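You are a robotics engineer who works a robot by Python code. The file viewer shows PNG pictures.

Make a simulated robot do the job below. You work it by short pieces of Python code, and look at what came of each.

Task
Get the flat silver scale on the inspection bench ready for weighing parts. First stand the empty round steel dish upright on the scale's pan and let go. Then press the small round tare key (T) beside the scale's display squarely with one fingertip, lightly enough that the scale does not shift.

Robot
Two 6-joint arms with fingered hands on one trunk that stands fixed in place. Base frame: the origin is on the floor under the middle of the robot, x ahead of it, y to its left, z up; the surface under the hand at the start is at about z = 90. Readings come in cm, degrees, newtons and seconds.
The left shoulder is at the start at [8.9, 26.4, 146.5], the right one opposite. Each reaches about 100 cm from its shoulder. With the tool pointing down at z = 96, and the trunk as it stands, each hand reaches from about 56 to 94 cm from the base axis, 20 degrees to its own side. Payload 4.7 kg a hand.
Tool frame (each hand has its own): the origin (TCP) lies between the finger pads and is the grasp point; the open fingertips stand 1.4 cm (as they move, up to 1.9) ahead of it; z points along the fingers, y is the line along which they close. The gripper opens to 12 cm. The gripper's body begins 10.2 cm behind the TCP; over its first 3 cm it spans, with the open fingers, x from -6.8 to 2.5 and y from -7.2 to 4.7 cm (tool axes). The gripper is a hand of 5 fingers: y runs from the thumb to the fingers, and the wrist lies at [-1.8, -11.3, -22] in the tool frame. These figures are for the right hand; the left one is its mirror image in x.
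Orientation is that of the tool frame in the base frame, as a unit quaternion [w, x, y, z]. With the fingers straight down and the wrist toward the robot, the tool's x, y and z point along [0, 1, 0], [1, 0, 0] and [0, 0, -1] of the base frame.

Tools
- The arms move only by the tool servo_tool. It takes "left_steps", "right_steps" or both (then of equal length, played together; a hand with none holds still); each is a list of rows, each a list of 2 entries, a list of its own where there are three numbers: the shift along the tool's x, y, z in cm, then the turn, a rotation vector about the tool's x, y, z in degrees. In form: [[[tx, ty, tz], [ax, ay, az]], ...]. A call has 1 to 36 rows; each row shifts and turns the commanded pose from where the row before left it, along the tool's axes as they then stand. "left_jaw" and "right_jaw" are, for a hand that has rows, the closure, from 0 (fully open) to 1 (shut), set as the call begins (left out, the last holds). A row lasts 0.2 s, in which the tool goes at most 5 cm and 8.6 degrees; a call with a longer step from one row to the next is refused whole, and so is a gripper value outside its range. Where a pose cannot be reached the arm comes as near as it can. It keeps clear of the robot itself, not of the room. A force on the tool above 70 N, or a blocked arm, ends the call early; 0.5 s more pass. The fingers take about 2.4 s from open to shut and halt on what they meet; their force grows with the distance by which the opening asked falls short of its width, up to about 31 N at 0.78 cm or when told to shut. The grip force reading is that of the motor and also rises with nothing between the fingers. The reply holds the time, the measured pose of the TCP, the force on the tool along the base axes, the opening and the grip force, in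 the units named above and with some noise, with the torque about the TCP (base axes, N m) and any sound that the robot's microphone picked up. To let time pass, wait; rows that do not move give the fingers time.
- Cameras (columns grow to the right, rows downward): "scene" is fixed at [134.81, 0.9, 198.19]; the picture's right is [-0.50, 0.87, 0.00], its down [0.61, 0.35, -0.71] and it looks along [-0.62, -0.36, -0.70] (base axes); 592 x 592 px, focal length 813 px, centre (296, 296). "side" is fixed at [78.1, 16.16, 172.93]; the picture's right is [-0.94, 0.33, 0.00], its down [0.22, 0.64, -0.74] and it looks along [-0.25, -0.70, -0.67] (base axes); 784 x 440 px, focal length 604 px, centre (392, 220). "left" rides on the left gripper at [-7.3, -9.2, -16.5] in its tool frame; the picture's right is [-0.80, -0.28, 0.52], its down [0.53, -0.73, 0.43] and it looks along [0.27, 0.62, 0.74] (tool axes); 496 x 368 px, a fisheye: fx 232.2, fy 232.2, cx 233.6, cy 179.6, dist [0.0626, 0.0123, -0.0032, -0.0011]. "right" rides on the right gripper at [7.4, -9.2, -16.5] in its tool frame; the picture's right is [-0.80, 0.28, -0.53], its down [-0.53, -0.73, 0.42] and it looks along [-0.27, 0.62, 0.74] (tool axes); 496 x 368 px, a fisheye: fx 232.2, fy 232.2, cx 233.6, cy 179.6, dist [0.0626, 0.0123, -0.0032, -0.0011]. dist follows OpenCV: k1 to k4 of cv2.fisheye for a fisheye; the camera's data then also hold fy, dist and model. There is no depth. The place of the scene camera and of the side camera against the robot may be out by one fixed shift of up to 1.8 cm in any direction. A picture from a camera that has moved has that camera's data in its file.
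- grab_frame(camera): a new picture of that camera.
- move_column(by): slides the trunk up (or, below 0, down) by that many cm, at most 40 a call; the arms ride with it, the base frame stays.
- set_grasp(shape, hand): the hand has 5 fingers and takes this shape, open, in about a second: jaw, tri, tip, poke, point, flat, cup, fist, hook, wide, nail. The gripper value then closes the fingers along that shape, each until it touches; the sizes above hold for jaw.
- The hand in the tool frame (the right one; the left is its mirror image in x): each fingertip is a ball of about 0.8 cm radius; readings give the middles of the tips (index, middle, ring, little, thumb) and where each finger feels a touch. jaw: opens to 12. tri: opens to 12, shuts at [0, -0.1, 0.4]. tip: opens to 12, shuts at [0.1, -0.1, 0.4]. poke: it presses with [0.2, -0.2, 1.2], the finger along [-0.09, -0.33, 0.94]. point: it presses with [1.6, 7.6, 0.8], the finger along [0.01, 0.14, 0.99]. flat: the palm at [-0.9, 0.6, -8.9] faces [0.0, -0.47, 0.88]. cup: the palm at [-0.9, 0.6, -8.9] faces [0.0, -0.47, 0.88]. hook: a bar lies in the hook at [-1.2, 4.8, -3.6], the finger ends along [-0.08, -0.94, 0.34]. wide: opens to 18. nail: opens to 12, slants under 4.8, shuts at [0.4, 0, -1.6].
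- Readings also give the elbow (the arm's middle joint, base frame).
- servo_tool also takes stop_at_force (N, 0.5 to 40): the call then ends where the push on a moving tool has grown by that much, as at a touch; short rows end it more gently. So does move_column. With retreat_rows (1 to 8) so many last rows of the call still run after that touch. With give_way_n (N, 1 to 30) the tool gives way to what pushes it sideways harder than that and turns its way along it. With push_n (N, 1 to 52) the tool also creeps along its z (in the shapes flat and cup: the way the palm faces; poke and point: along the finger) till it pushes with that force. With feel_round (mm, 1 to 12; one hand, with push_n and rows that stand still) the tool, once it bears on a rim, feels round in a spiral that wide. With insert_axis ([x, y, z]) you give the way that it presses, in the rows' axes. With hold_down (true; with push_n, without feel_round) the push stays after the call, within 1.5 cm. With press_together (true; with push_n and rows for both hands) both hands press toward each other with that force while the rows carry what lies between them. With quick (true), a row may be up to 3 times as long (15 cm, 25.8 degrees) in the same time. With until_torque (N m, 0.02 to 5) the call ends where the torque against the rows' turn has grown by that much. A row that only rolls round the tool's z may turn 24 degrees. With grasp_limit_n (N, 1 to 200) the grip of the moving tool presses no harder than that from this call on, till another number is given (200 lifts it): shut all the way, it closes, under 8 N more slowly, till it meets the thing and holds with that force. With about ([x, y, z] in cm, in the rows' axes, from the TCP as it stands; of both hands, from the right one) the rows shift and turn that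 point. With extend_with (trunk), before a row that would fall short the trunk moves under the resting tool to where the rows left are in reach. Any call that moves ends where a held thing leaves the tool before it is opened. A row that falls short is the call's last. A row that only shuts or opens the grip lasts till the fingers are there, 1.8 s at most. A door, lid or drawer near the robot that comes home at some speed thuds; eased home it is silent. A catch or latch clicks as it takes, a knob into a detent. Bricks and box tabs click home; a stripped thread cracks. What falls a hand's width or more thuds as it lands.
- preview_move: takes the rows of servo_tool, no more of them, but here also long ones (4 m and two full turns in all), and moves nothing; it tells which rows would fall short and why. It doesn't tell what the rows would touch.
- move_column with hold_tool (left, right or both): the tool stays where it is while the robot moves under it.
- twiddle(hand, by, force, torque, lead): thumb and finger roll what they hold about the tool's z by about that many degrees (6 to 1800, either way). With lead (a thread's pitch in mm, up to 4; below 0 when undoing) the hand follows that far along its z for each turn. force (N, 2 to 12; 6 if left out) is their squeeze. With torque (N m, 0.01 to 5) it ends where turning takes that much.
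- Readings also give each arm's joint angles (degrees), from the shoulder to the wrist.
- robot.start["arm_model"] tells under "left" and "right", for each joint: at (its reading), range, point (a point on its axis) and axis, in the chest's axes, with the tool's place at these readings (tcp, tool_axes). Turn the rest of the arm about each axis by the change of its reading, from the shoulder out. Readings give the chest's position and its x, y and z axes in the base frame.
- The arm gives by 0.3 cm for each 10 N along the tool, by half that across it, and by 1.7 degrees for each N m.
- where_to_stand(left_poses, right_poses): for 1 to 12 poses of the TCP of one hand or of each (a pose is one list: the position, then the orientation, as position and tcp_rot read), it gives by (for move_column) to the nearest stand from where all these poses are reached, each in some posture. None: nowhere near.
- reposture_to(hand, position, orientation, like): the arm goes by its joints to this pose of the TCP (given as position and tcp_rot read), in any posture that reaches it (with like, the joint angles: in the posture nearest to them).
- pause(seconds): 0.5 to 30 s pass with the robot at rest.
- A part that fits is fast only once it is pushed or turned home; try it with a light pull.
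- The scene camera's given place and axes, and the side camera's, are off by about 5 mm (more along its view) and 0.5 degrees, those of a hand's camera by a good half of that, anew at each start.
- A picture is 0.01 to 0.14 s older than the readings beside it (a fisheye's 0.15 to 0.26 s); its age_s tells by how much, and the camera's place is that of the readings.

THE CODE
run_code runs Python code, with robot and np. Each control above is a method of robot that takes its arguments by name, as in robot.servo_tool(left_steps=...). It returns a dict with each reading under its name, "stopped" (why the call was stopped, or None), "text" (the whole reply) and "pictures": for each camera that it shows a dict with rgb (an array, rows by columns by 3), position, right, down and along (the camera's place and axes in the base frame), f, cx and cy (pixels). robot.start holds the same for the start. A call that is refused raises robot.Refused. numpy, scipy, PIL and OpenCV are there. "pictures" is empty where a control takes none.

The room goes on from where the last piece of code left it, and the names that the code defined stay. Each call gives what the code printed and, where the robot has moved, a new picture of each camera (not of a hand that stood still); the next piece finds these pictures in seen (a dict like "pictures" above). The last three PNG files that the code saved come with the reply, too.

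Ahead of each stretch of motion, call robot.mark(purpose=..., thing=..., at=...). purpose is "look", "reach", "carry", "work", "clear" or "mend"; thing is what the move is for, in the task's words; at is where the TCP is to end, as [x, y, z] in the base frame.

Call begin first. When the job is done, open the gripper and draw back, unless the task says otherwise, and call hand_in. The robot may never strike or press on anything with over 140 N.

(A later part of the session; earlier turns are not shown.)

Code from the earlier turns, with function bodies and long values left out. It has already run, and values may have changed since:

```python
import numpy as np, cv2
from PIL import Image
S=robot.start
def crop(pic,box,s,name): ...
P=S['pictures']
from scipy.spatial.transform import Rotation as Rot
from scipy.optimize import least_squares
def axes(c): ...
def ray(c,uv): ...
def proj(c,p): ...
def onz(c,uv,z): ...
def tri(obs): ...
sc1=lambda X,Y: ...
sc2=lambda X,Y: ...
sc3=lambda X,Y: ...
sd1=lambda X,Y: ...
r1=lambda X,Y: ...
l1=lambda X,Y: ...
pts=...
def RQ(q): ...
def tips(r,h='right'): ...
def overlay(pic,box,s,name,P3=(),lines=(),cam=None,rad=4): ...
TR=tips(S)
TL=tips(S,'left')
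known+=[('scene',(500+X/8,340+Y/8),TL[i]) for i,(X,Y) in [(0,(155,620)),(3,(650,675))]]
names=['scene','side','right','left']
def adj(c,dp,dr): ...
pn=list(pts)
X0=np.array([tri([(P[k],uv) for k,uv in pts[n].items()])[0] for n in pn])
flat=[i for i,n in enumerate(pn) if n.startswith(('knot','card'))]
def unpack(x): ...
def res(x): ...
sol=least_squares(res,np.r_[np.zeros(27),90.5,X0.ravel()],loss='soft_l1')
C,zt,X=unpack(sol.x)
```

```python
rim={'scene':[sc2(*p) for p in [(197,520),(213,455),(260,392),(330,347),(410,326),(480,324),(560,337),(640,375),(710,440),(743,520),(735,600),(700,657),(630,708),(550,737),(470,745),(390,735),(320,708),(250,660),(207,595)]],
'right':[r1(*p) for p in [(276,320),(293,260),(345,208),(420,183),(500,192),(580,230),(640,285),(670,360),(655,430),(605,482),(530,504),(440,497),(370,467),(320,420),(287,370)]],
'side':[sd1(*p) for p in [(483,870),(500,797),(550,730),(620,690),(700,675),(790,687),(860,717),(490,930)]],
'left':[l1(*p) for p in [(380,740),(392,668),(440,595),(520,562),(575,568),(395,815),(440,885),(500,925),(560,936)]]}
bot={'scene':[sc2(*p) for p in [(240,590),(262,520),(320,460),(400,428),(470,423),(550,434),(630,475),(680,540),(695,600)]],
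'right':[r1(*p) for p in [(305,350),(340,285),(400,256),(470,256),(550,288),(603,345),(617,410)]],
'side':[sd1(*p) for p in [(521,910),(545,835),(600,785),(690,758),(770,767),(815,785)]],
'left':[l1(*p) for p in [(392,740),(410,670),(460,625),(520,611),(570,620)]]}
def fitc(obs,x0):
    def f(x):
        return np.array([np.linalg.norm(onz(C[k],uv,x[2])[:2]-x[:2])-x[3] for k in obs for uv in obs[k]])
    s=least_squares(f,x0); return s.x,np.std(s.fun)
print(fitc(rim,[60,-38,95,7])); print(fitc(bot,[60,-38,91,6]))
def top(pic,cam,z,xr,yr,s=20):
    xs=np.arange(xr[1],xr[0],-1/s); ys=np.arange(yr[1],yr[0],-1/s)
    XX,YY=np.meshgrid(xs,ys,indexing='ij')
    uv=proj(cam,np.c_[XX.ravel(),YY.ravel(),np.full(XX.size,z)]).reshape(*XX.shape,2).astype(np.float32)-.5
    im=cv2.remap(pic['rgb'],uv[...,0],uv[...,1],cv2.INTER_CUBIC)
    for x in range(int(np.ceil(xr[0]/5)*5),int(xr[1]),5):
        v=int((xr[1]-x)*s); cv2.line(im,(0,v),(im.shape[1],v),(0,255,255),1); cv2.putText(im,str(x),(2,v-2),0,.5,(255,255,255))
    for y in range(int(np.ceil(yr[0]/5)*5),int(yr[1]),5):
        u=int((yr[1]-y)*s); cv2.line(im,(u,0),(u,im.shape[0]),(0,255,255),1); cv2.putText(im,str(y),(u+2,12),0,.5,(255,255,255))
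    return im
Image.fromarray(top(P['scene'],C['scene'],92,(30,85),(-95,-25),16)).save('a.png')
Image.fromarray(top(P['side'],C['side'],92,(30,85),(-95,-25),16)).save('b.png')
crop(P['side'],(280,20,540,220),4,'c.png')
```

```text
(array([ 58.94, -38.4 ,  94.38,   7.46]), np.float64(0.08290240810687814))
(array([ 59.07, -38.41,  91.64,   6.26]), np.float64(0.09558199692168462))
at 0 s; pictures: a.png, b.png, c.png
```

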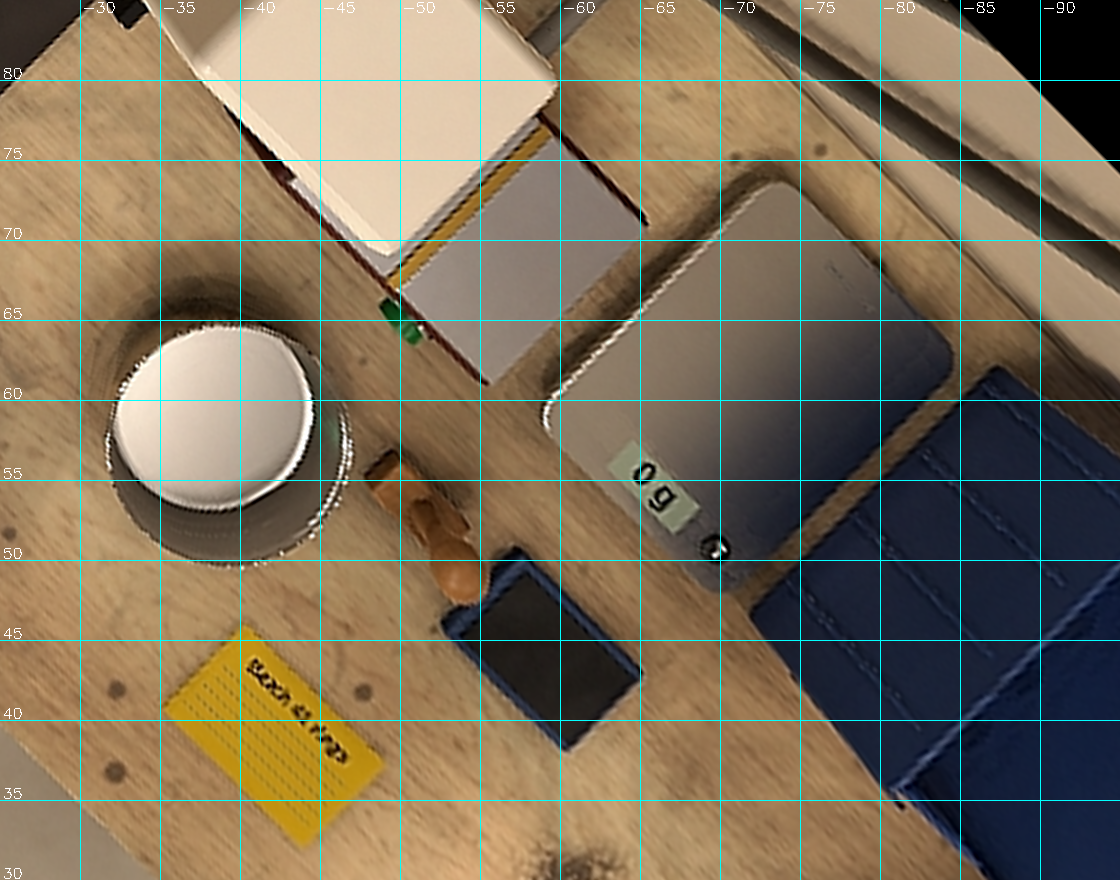

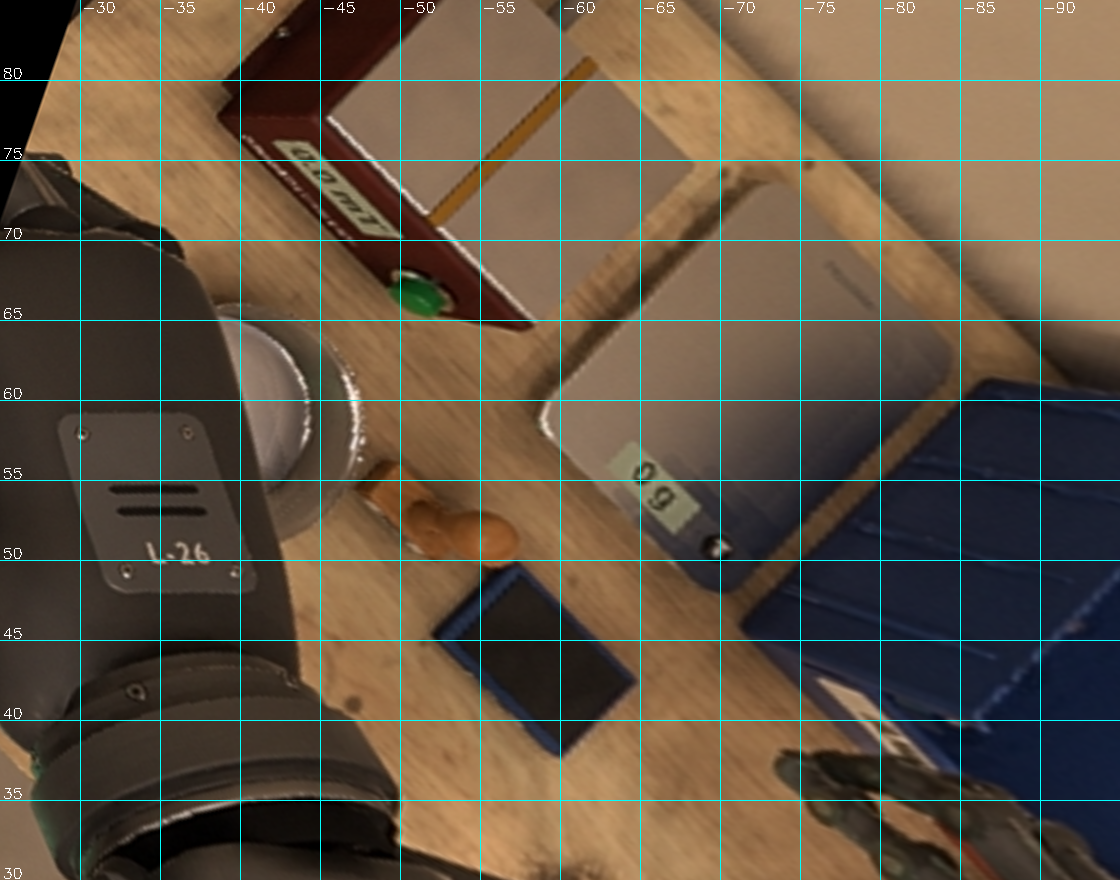

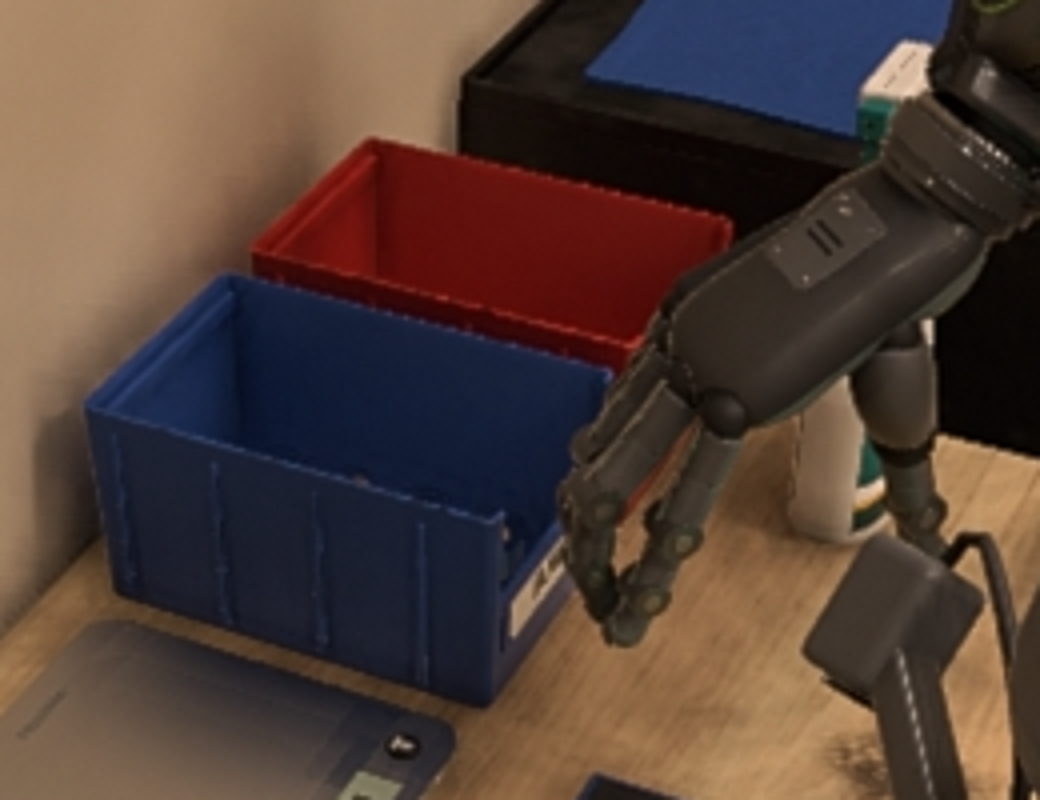

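```python
U=np.array([1,-1,0])/2**.5; V=np.array([1,1,0])/2**.5
uvz=lambda p:np.array([np.dot(p,U),np.dot(p,V),p[2]])
sd2=lambda X,Y:(280+X/4,20+Y/4)
for n,a,b in [('bin top front',(191.5,224),sd2(502,514)),('bin top back',(63,246),sd2(86,406)),('bin foot front',sc1(755,80),sd2(490,705)),('bin foot back',sc1(45,207),sd2(115,593)),('bottle',(214,76),sd2(900,62))]:
    p,e=tri([(C['scene'],a),(C['side'],b)]); print(n,p,uvz(p),e)
for n,p in [('FL',(59,-58.2,92)),('FR',(47.3,-70,92)),('BL',(74.6,-73.5,92)),('BR',(62.8,-85.3,92)),('key',(50.87,-69.55,92.2)),('dispA',X[pn.index('dispA')]),('dispD',X[pn.index('dispD')]),('demagA',X[pn.index('demagA')]),('ball',X[pn.index('ball')]),('wall',onz(C['side'],sd1(100,150),90.3))]: print(n,uvz(np.array(p)))
def ori(head,pitch=0,roll=0):
    R0=Rot.from_matrix(np.array([[0,1,0],[1,0,0],[0,0,-1.]]).T)
    return Rot.from_euler('z',head,degrees=True)*Rot.from_euler('x',roll,degrees=True)*Rot.from_euler('y',-pitch,degrees=True)*R0
def quat(R): q=R.as_quat(); return [float(q[3]),*map(float,q[:3])]
def pose(r): return np.array(r['right_position'],float),RQ(r['right_tcp_rot'])
def rows_of(poses):
    out=[]
    for (p0,R0),(p1,R1) in zip(poses[:-1],poses[1:]):
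        out.append([R0.inv().apply(p1-p0).tolist(),np.degrees((R0.inv()*R1).as_rotvec()).tolist()])
    return out
print(ori(-20,20).as_matrix())
D=np.array([58.95,-38.4,0])
def grasp_at(c,head,z,pitch=20):
    R=ori(head,pitch); h=np.array([np.cos(np.radians(head)),np.sin(np.radians(head)),0]); l=np.array([-h[1],h[0],0])
    p=np.array([c[0],c[1],z])-7.0*h+0.3*l
    return p,R
G=grasp_at(D,-20,93.2); PL=grasp_at([62.5,-73.3],-50,95)
up=lambda P_,d:(P_[0]+[0,0,d],P_[1])
seq=[pose(S),up(G,8),G,up(G,10),up(PL,8),PL]
pv=robot.preview_move(right_steps=rows_of(seq)); print(pv['text'])
```

```text
bin top front [ 44.51 -73.05 102.32] [ 83.13 -20.19 102.32] [0.13 0.13]
bin top back [ 61.38 -88.73 102.61] [106.14 -19.34 102.61] [0.07 0.07]
bin foot front [ 45.01 -73.01  90.38] [ 83.45 -19.8   90.38] [0.11 0.11]
bin foot back [ 61.08 -88.67  90.44] [105.89 -19.51  90.44] [0.01 0.01]
bottle [ 19.72 -83.7  116.93] [ 73.12 -45.24 116.93] [0.06 0.06]
FL [82.87  0.57 92.  ]
FR [ 82.94 -16.05  92.  ]
BL [104.72   0.78  92.  ]
BR [104.72 -15.91  92.  ]
key [ 85.15 -13.21  92.2 ]
dispA [ 86.38 -10.87  92.03]
dispD [86.3  -4.94 92.01]
demagA [83.26  9.89 98.96]
ball [73.7   1.01 96.41]
wall [109.38  -9.77  90.3 ]
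[[ 0.34  0.88  0.32]
 [ 0.94 -0.32 -0.12]
 [-0.    0.34 -0.94]]
every row is in reach
right fingertips at the last pose, as now bent (base frame): [[62.7, -72.3, 97.4], [61.2, -73.6, 97.3], [59.6, -74.9, 97.8], [57.6, -75.3, 99.8], [53.9, -62.9, 92.8]]
at 0 s; pictures: scene, side
```

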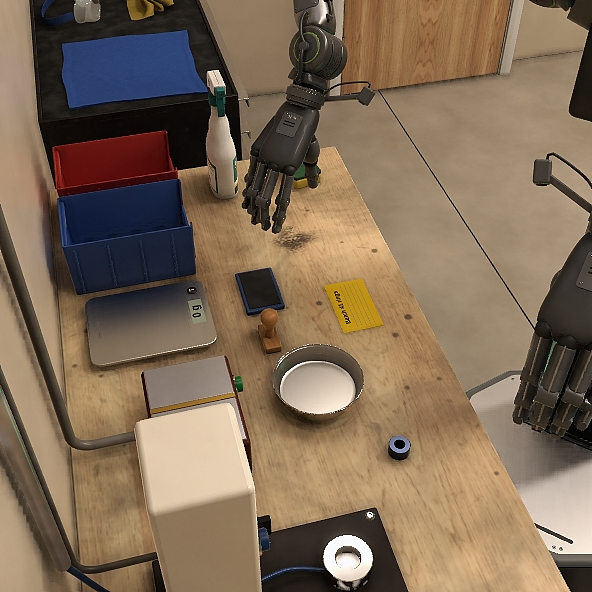

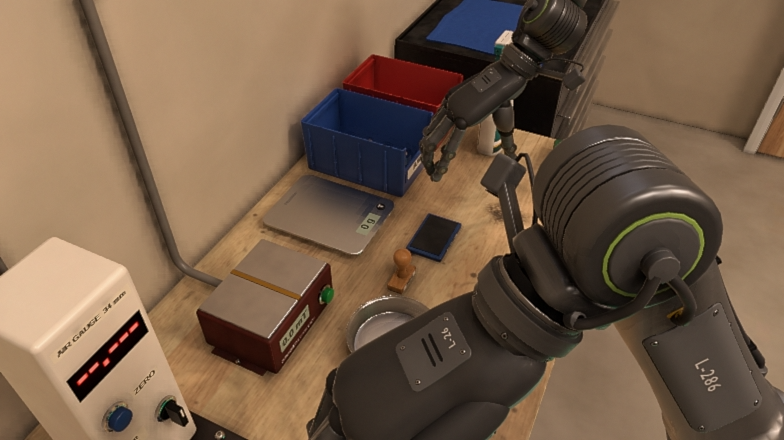

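```python
from scipy.spatial.transform import Slerp
def ease(n):
    t=np.linspace(0,1,n+1); return 0.35*t+0.65*(0.5-0.5*np.cos(np.pi*t))
def bez(ctrl,R0,R1,n,rot_span=(0,1)):
    ctrl=np.array(ctrl,float); T=np.linspace(0,1,400)
    def B(t):
        c=ctrl.copy()
        while len(c)>1: c=(1-t)*c[:-1]+t*c[1:]
        return c[0]
    Q=np.array([B(t) for t in T]); s=np.r_[0,np.cumsum(np.linalg.norm(np.diff(Q,axis=0),axis=1))]; s/=s[-1]
    sl=Slerp([0,1],Rot.concatenate([R0,R1])); out=[]
    for e in ease(n):
        p=np.array([np.interp(e,s,Q[:,i]) for i in range(3)])
        out.append((p,sl(float(np.clip((e-rot_span[0])/(rot_span[1]-rot_span[0]),0,1)))))
    return out
def show(r):
    print('stopped:',r['stopped']); print('\n'.join(l for l in r['text'].split('\n') if not l.startswith(('left_','chest axes'))))
G=grasp_at(D,-20,93.5)
PG=(G[0]-G[1].apply([0,0,6.0]),G[1])
p0,R0=pose(S)
path=bez([p0,PG[0]+[-1,0,6],PG[0]],R0,PG[1],11)
robot.mark(purpose='reach',thing='steel dish',at=G[0].tolist())
r=robot.servo_tool(right_steps=rows_of(path),right_jaw=0.73); show(r); print(PG[0],G[0])
```

```text
stopped: None
clock: 3.9
right_position: [50.45, -35.15, 99.5]
right_tcp_rot: [0.143, 0.807, 0.564, 0.1]
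right_ft_force: [-1.3, -0.1, -0.1]
right_torque: [-0.03, 0.01, 0.01]
right_finger_gap: 3.28
right_grip_force: 0.0
right_shape: jaw
right_fingertips: [[0.72, 2.47, 0.49], [-1.3, 2.51, 0.38], [-3.3, 2.51, 0.04], [-5.15, 2.78, -1.41], [0.0, -2.54, 0.36]]
right_joint angles: [-10.2, 5.3, 0.0, 129.7, -13.2, -65.6, 20.1]
right_elbow: [2.59, -30.81, 103.12]
right joints allow a turn about the tool's z of: [40.0, -140.0]
trunk travel left (down, up): [-93.1, 0.9]
chest position: [0.66, -0.15, 145.37]
[ 50.55 -35.02  99.14] [ 52.47 -35.72  93.5 ]
at 4 s; pictures: scene, right, side
```

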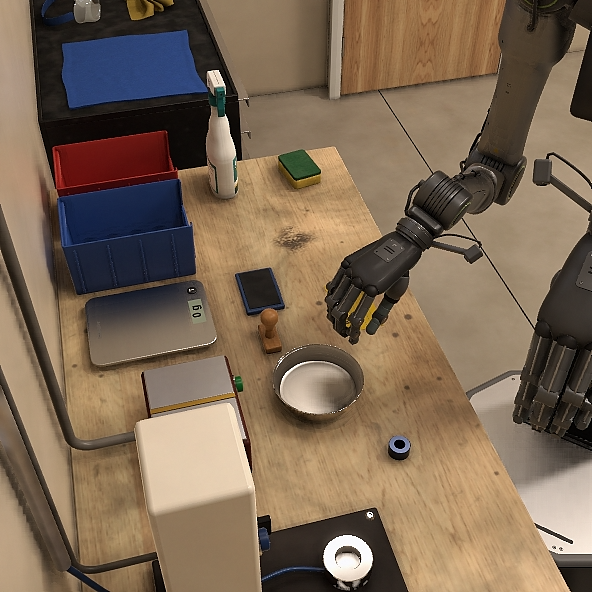

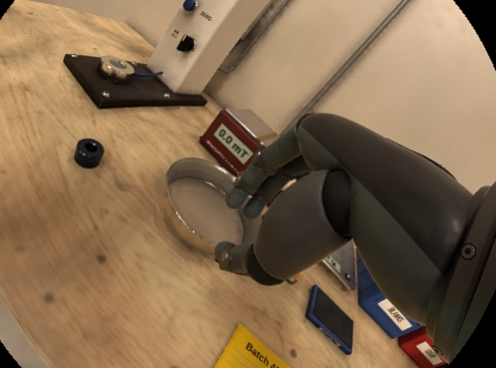

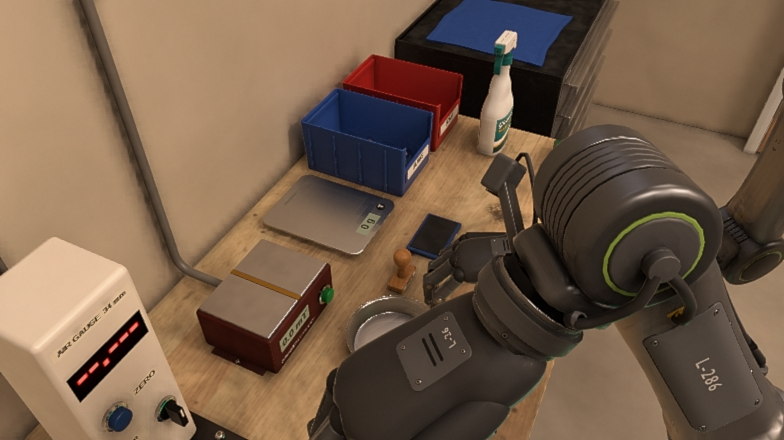

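```python
def circ(c,rad,z,n=72):
    a=np.linspace(0,2*np.pi,n); return np.c_[c[0]+rad*np.cos(a),c[1]+rad*np.sin(a),np.full(n,z)]
# hand camera correction, kept in the camera's own axes
A0=axes(P['right']); dpc=A0@sol.x[15:18]; drc=A0@sol.x[18:21]
def hc(pic): A=axes(pic); return adj(pic,dpc@A,drc@A)
L=[circ(D,7.46,94.38),circ(D,6.26,91.64),circ(D,5.5,90.3)]
overlay(seen['right'],(140,130,300,290),6,'a.png',tips(r),L,cam=hc(seen['right']))
overlay(seen['scene'],(260,250,420,430),6,'b.png',tips(r),L,cam=C['scene'])
crop(seen['right'],(140,130,300,290),6,'c.png')
```

```text
at 4 s; pictures: a.png, b.png, c.png
```

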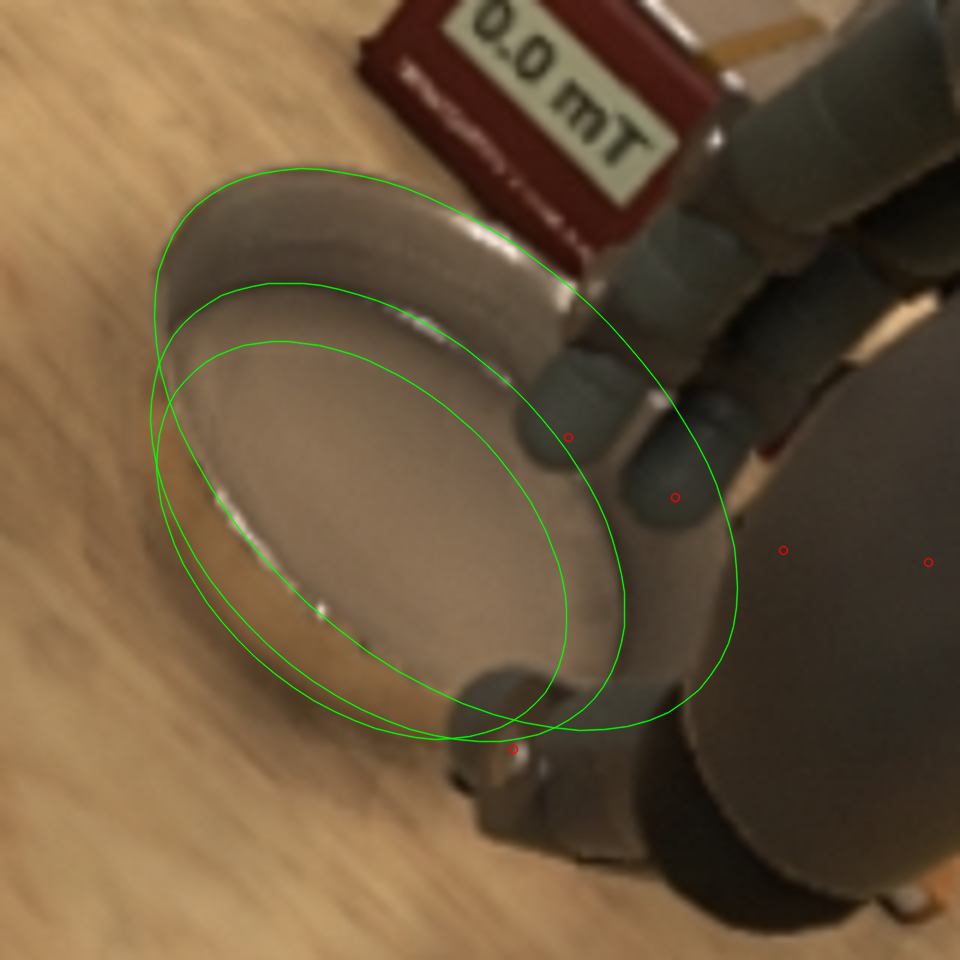

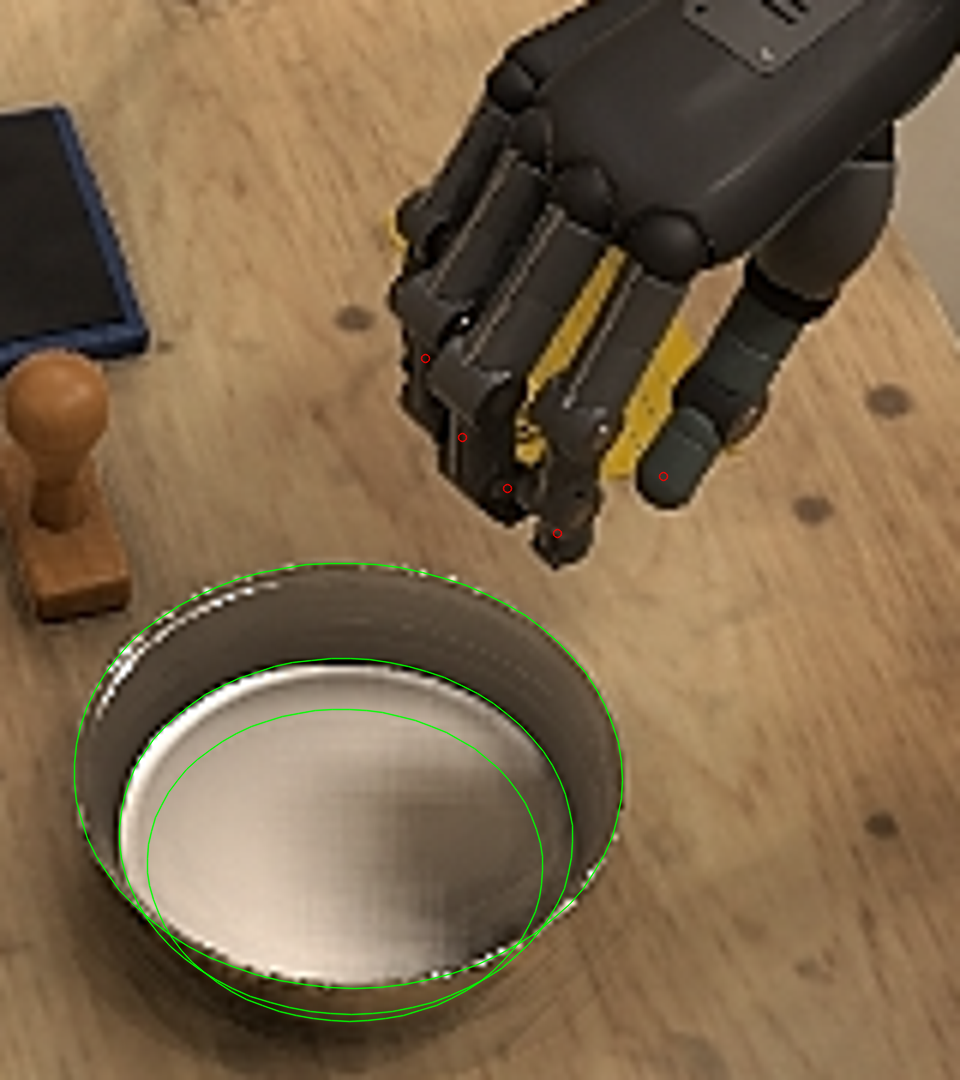

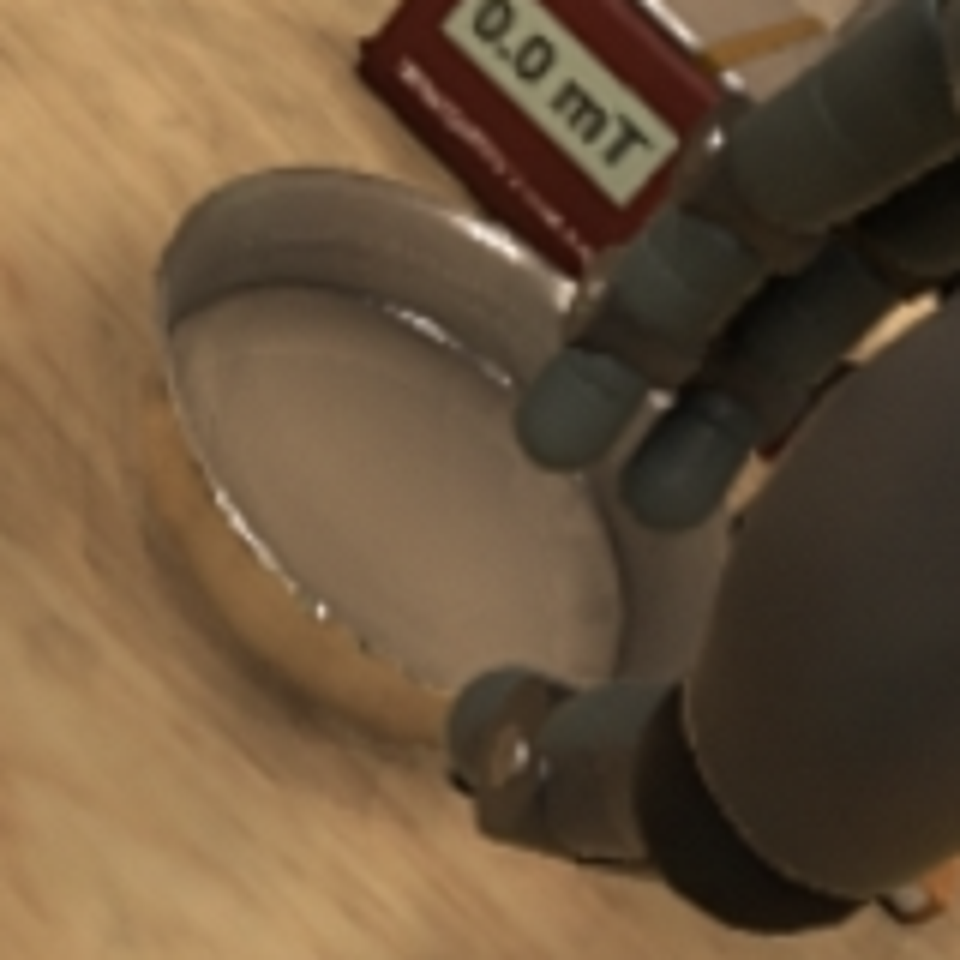

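```python
p0,R0=pose(r)
path=bez([p0,G[0]+[0,0,0.1]],R0,G[1],6)
robot.mark(purpose='reach',thing='steel dish',at=G[0].tolist())
r=robot.servo_tool(right_steps=rows_of(path)); show(r)
if r['stopped'] is None and np.linalg.norm(r['right_ft_force'])<4 and np.linalg.norm(pose(r)[0]-G[0])<0.7:
    r=robot.servo_tool(right_steps=[[[0,0,0],[0,0,0]]]*3,right_jaw=1.0); show(r)
```

```text
stopped: None
clock: 5.8
right_position: [52.49, -35.68, 93.62]
right_tcp_rot: [0.143, 0.807, 0.564, 0.1]
right_ft_force: [-0.3, -0.9, -0.8]
right_torque: [0.01, 0.01, -0.02]
right_finger_gap: 3.28
right_grip_force: 0.0
right_shape: jaw
right_fingertips: [[0.72, 2.47, 0.49], [-1.3, 2.51, 0.38], [-3.3, 2.51, 0.04], [-5.15, 2.78, -1.41], [0.0, -2.54, 0.36]]
right_joint angles: [-10.2, 5.0, 0.0, 118.8, -14.8, -55.0, 22.9]
right_elbow: [2.27, -30.36, 103.1]
right joints allow a turn about the tool's z of: [100.0, -150.0]
trunk travel left (down, up): [-93.1, 0.9]
chest position: [0.67, -0.14, 145.37]
stopped: None
clock: 8.2
right_position: [52.46, -35.56, 93.55]
right_tcp_rot: [0.144, 0.806, 0.565, 0.1]
right_ft_force: [0.3, -0.6, 0.7]
right_mean force: [0.92, -0.12, 0.32]
right_torque: [-0.08, -0.05, 0.04]
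right_finger_gap: 0.0
right_grip_force: 31.0
right_shape: jaw
right_fingertips: [[0.81, 0.78, 0.51], [-1.26, 0.63, 0.44], [-3.22, 1.31, -0.15], [-5.0, 0.39, -1.47], [0.12, -0.7, 0.12]]
right_touch: [[0.73, 0.32, 0.48], [-1.28, 0.15, 0.32], [-3.45, 0.75, -0.08], -, [0.02, -0.07, 0.3]]
right_joint angles: [-10.1, 5.0, 0.0, 118.7, -14.8, -54.8, 22.9]
right_elbow: [2.27, -30.36, 103.1]
right joints allow a turn about the tool's z of: [100.0, -150.0]
trunk travel left (down, up): [-93.1, 0.9]
chest position: [0.69, -0.16, 145.37]
at 8 s; pictures: scene, right, side
```

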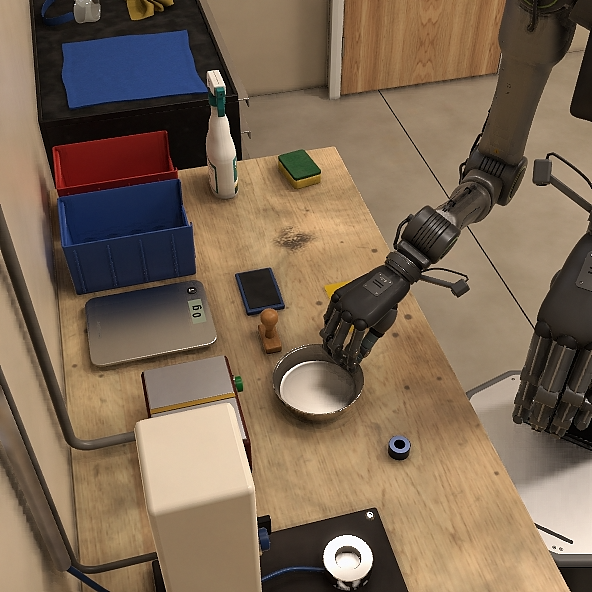

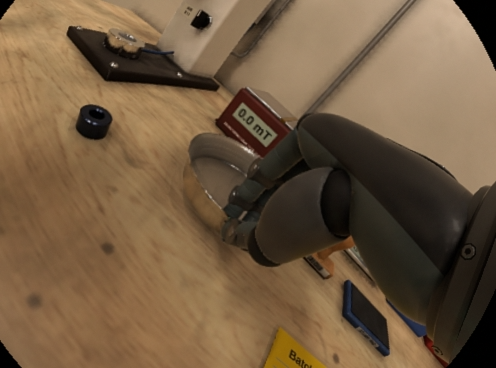

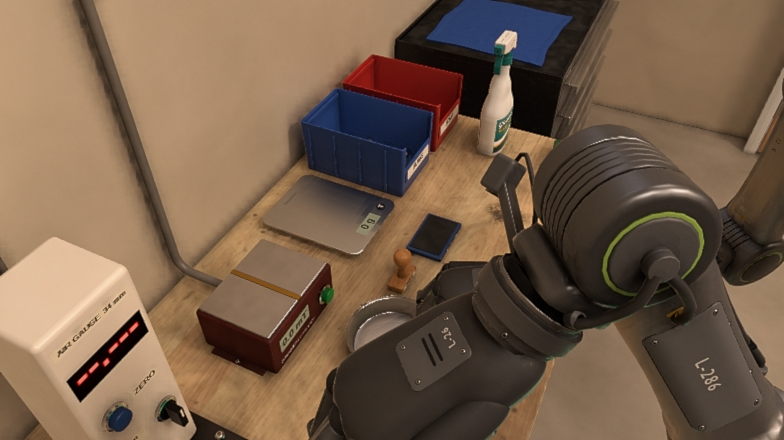

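```python
rG=r; picG=dict(seen)
PANC=95.8*U+(-7.5)*V
PL=grasp_at(PANC,-50,93.55+1.72)
p0,R0=pose(r)
path=bez([p0,p0+[0,0,7],p0+[0,-2,12.5]],R0,ori(-23,20),9,rot_span=(0.3,1))
robot.mark(purpose='carry',thing='steel dish',at=PL[0].tolist())
r=robot.servo_tool(right_steps=rows_of(path)); show(r)
```

```text
stopped: None
clock: 10.5
right_position: [52.43, -37.68, 106.24]
right_tcp_rot: [0.139, 0.822, 0.544, 0.095]
right_ft_force: [0.9, -0.3, -3.6]
right_torque: [0.08, 0.14, 0.02]
right_finger_gap: 0.0
right_grip_force: 31.2
right_shape: jaw
right_fingertips: [[0.81, 0.9, 0.5], [-1.34, 0.6, 0.52], [-3.22, 1.31, -0.15], [-5.0, 0.39, -1.47], [0.11, -0.63, 0.21]]
right_touch: [[0.88, 0.58, 0.25], [-1.26, 0.07, 0.21], [-3.3, 0.78, -0.1], -, [0.04, -0.11, 0.48]]
right_joint angles: [-1.9, 13.9, 0.0, 135.3, -10.5, -82.0, 26.1]
right_elbow: [8.85, -36.82, 104.05]
right joints allow a turn about the tool's z of: [70.0, -140.0]
trunk travel left (down, up): [-93.1, 0.9]
chest position: [0.54, -0.32, 145.45]
at 11 s; pictures: scene, right, side
```

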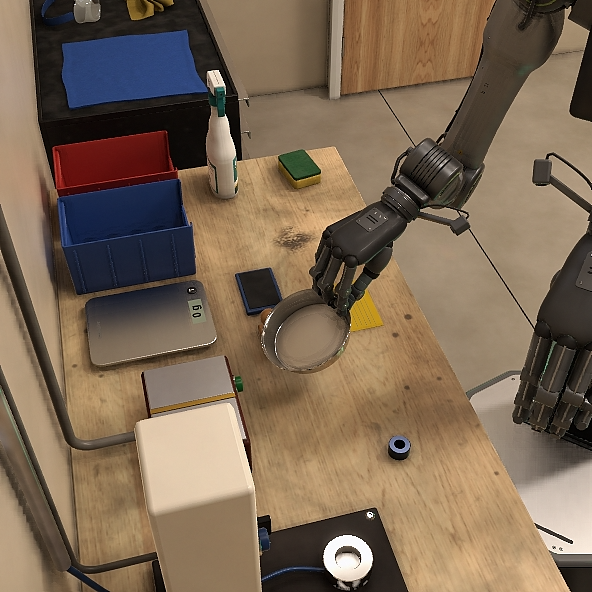

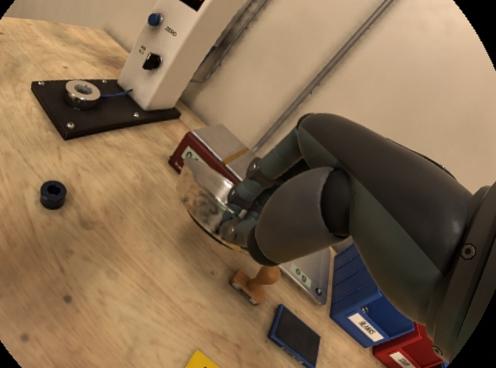

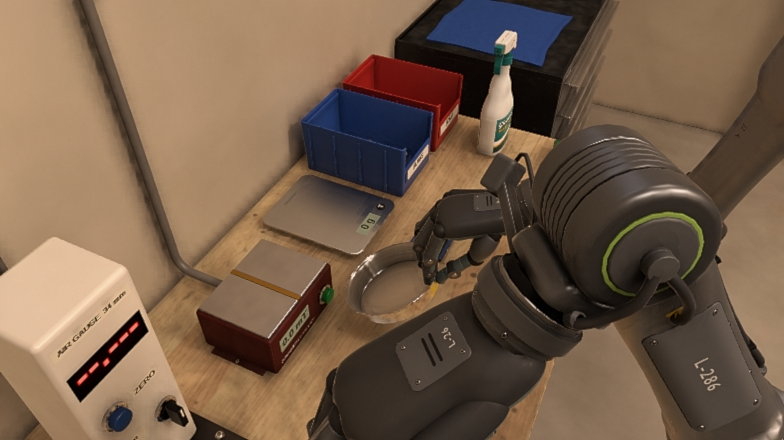

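```python
crop(seen['scene'],(250,275,370,385),8,'a.png')
crop(seen['side'],(335,225,465,335),8,'b.png')
crop(seen['right'],(160,145,280,265),8,'c.png')
```

```text
at 11 s; pictures: a.png, b.png, c.png
```

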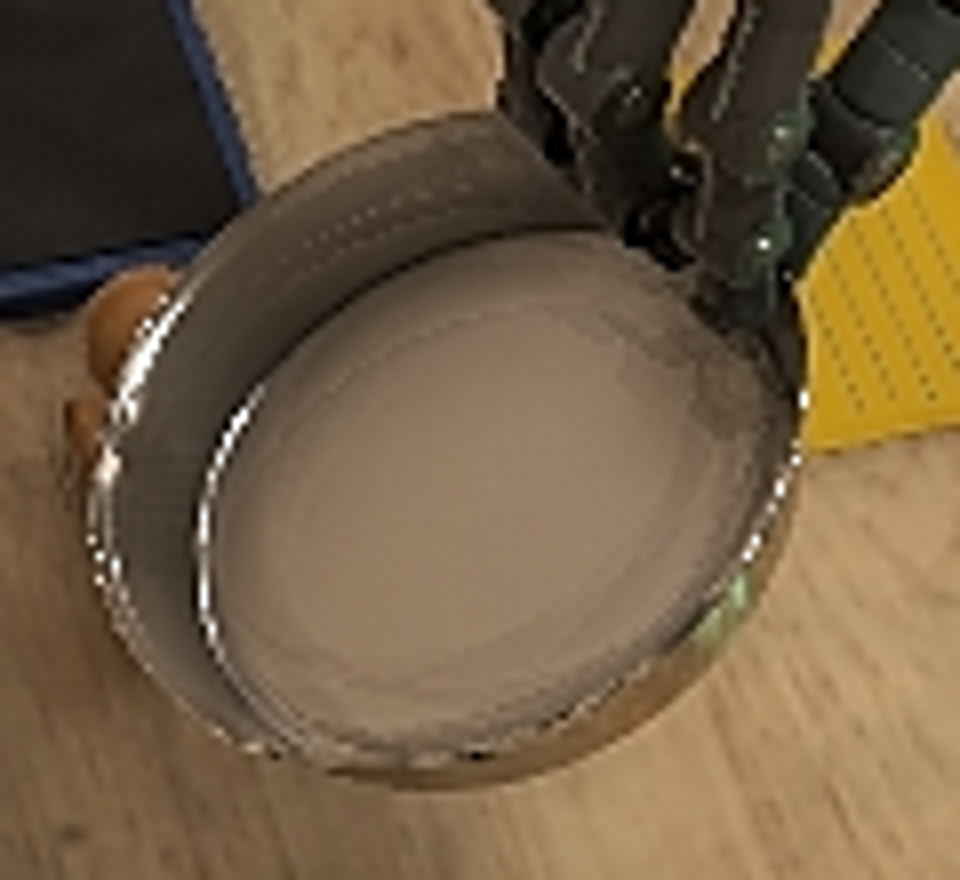

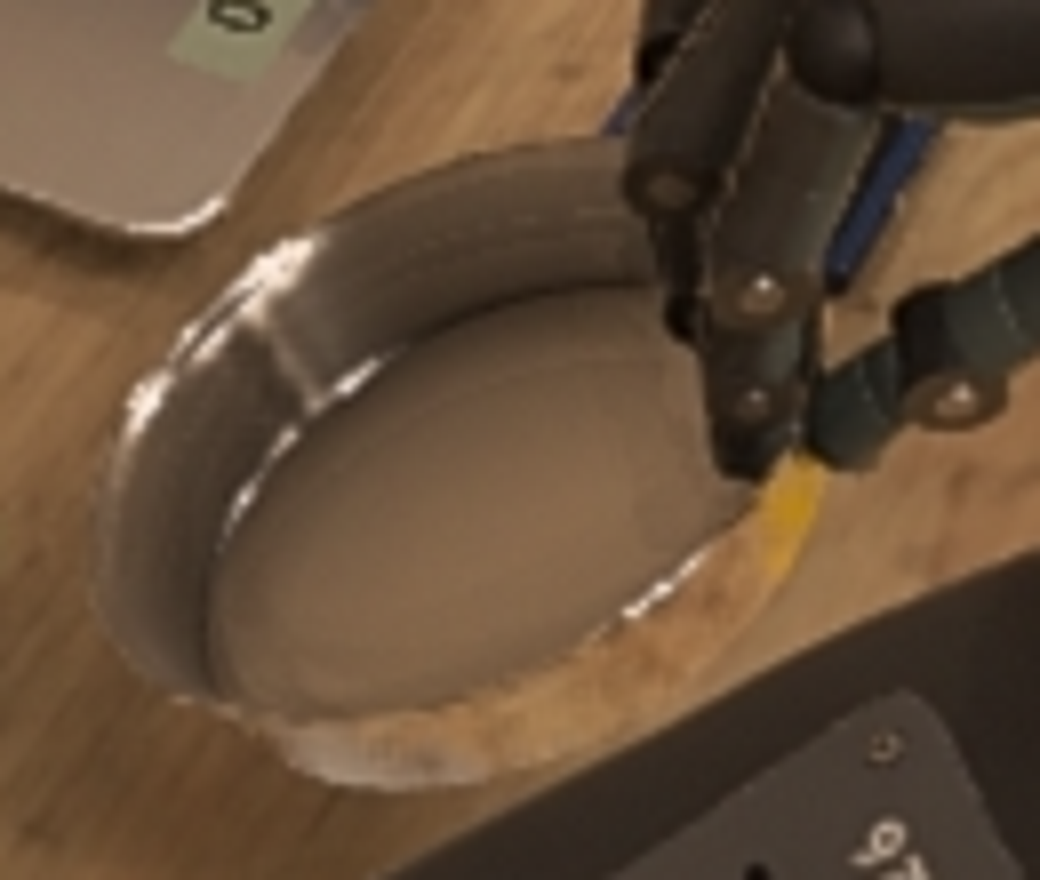

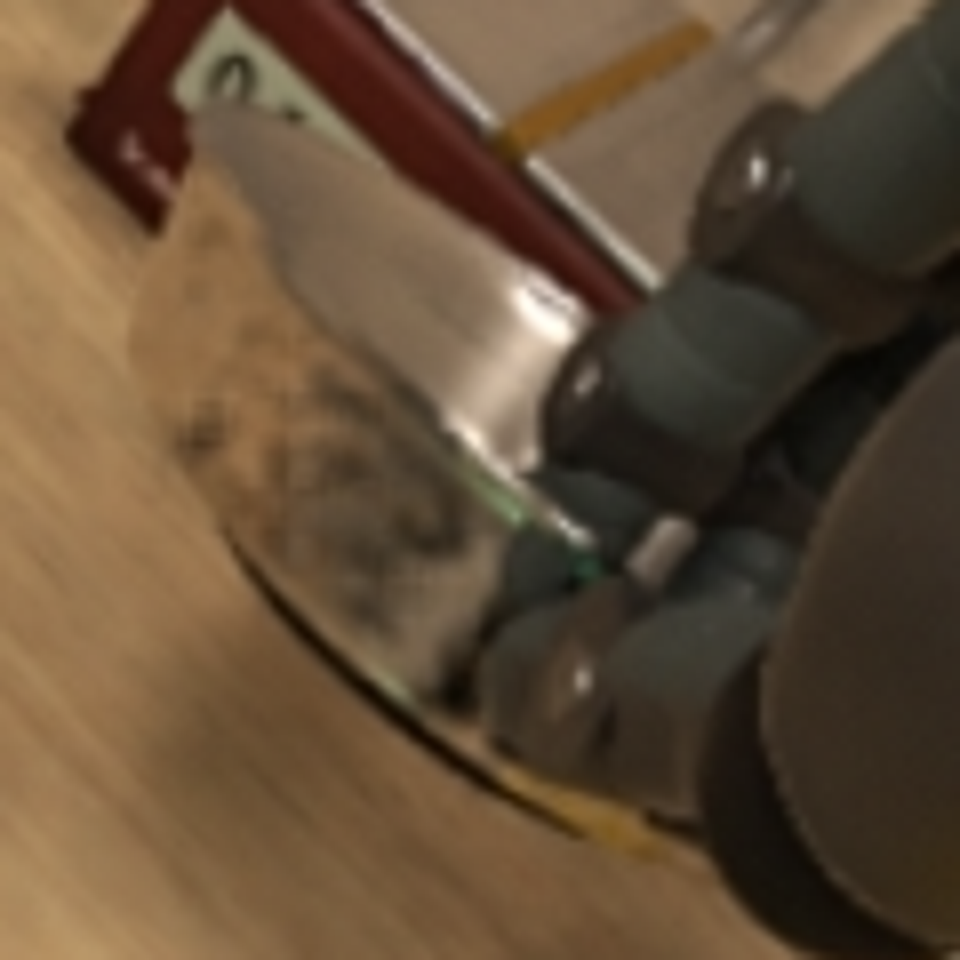

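```python
def ring3(c,n,rad,dz=0,N=360):
    n=n/np.linalg.norm(n); a=np.cross(n,[1,0,0]); a/=np.linalg.norm(a); b=np.cross(n,a); t=np.linspace(0,2*np.pi,N)
    return c+n*dz+rad*(np.outer(np.cos(t),a)+np.outer(np.sin(t),b))
def fit_dish(rimo,boto,x0):
    def f(x):
        n=np.array([x[3],x[4],1.]); out=[]
        for obs,rad,dz in((rimo,7.46,0),(boto,6.26,-2.74)):
            for cam,uvs in obs:
                Q=proj(cam,ring3(x[:3],n,rad,dz,1440))
                for uv in uvs:
                    i=np.argmin(np.linalg.norm(Q[:-1]-uv,axis=1)); t=Q[i+1]-Q[i]; t/=np.linalg.norm(t); d=np.array(uv)-Q[i]
                    out.append(t[0]*d[1]-t[1]*d[0])
        return np.array(out)
    s=least_squares(f,x0,diff_step=1e-4); n=np.array([s.x[3],s.x[4],1.]); return s.x[:3],n/np.linalg.norm(n),np.std(s.fun)
cv=lambda o,s,L:[(o[0]+a/s,o[1]+b/s) for a,b in L]
rimo=[(C['scene'],cv((250,275),8,[(490,111),(400,126),(300,172),(210,245),(140,340),(98,460),(90,540),(120,640),(190,715),(270,752),(420,762),(540,728),(650,655),(745,560),(795,460),(806,380)])),
(C['side'],cv((335,225),8,[(610,134),(500,147),(400,185),(300,238),(200,322),(125,420),(92,540),(103,630),(170,695),(260,720),(400,712),(530,672),(640,610),(740,520)]))]
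boto=[(C['scene'],cv((250,275),8,[(590,229),(500,233),(400,268),(300,340),(225,440),(198,550),(215,650)])),(C['side'],cv((335,225),8,[(640,284),(540,292),(440,328),(330,400),(240,505),(203,610)]))]
cR,nR,e=fit_dish(rimo,boto,[59,-40,104,.3,-.1]); p,R=pose(r)
print(cR,nR,e,np.degrees(np.arccos(nR[2])))
ct=R.inv().apply(cR-p); nt=R.inv().apply(nR); print('tool',ct,nt)
print('rim nearest, tool frame',min(R.inv().apply(ring3(cR,nR,7.46)-p),key=np.linalg.norm))
print('lowest',ring3(cR,nR,5.6,-4.1)[:,2].min(),ring3(cR,nR,6.3,-3.2)[:,2].min())
L=[ring3(cR,nR,7.46),ring3(cR,nR,6.26,-2.74),ring3(cR,nR,5.5,-4.1)]
overlay(seen['right'],(160,145,280,265),8,'a.png',tips(r),L,cam=hc(seen['right']))
overlay(seen['side'],(335,225,465,335),8,'b.png',tips(r),L,cam=C['side'])
```

```text
[ 58.27 -41.27 103.97] [ 0.33 -0.22  0.92] 0.37003072919086727 23.353878679481912
tool [-1.04  5.64  4.39] [-0.07  0.67 -0.74]
rim nearest, tool frame [-0.03  0.23 -0.65]
lowest 97.98495100335552 98.53373370417518
at 11 s; pictures: a.png, b.png
```

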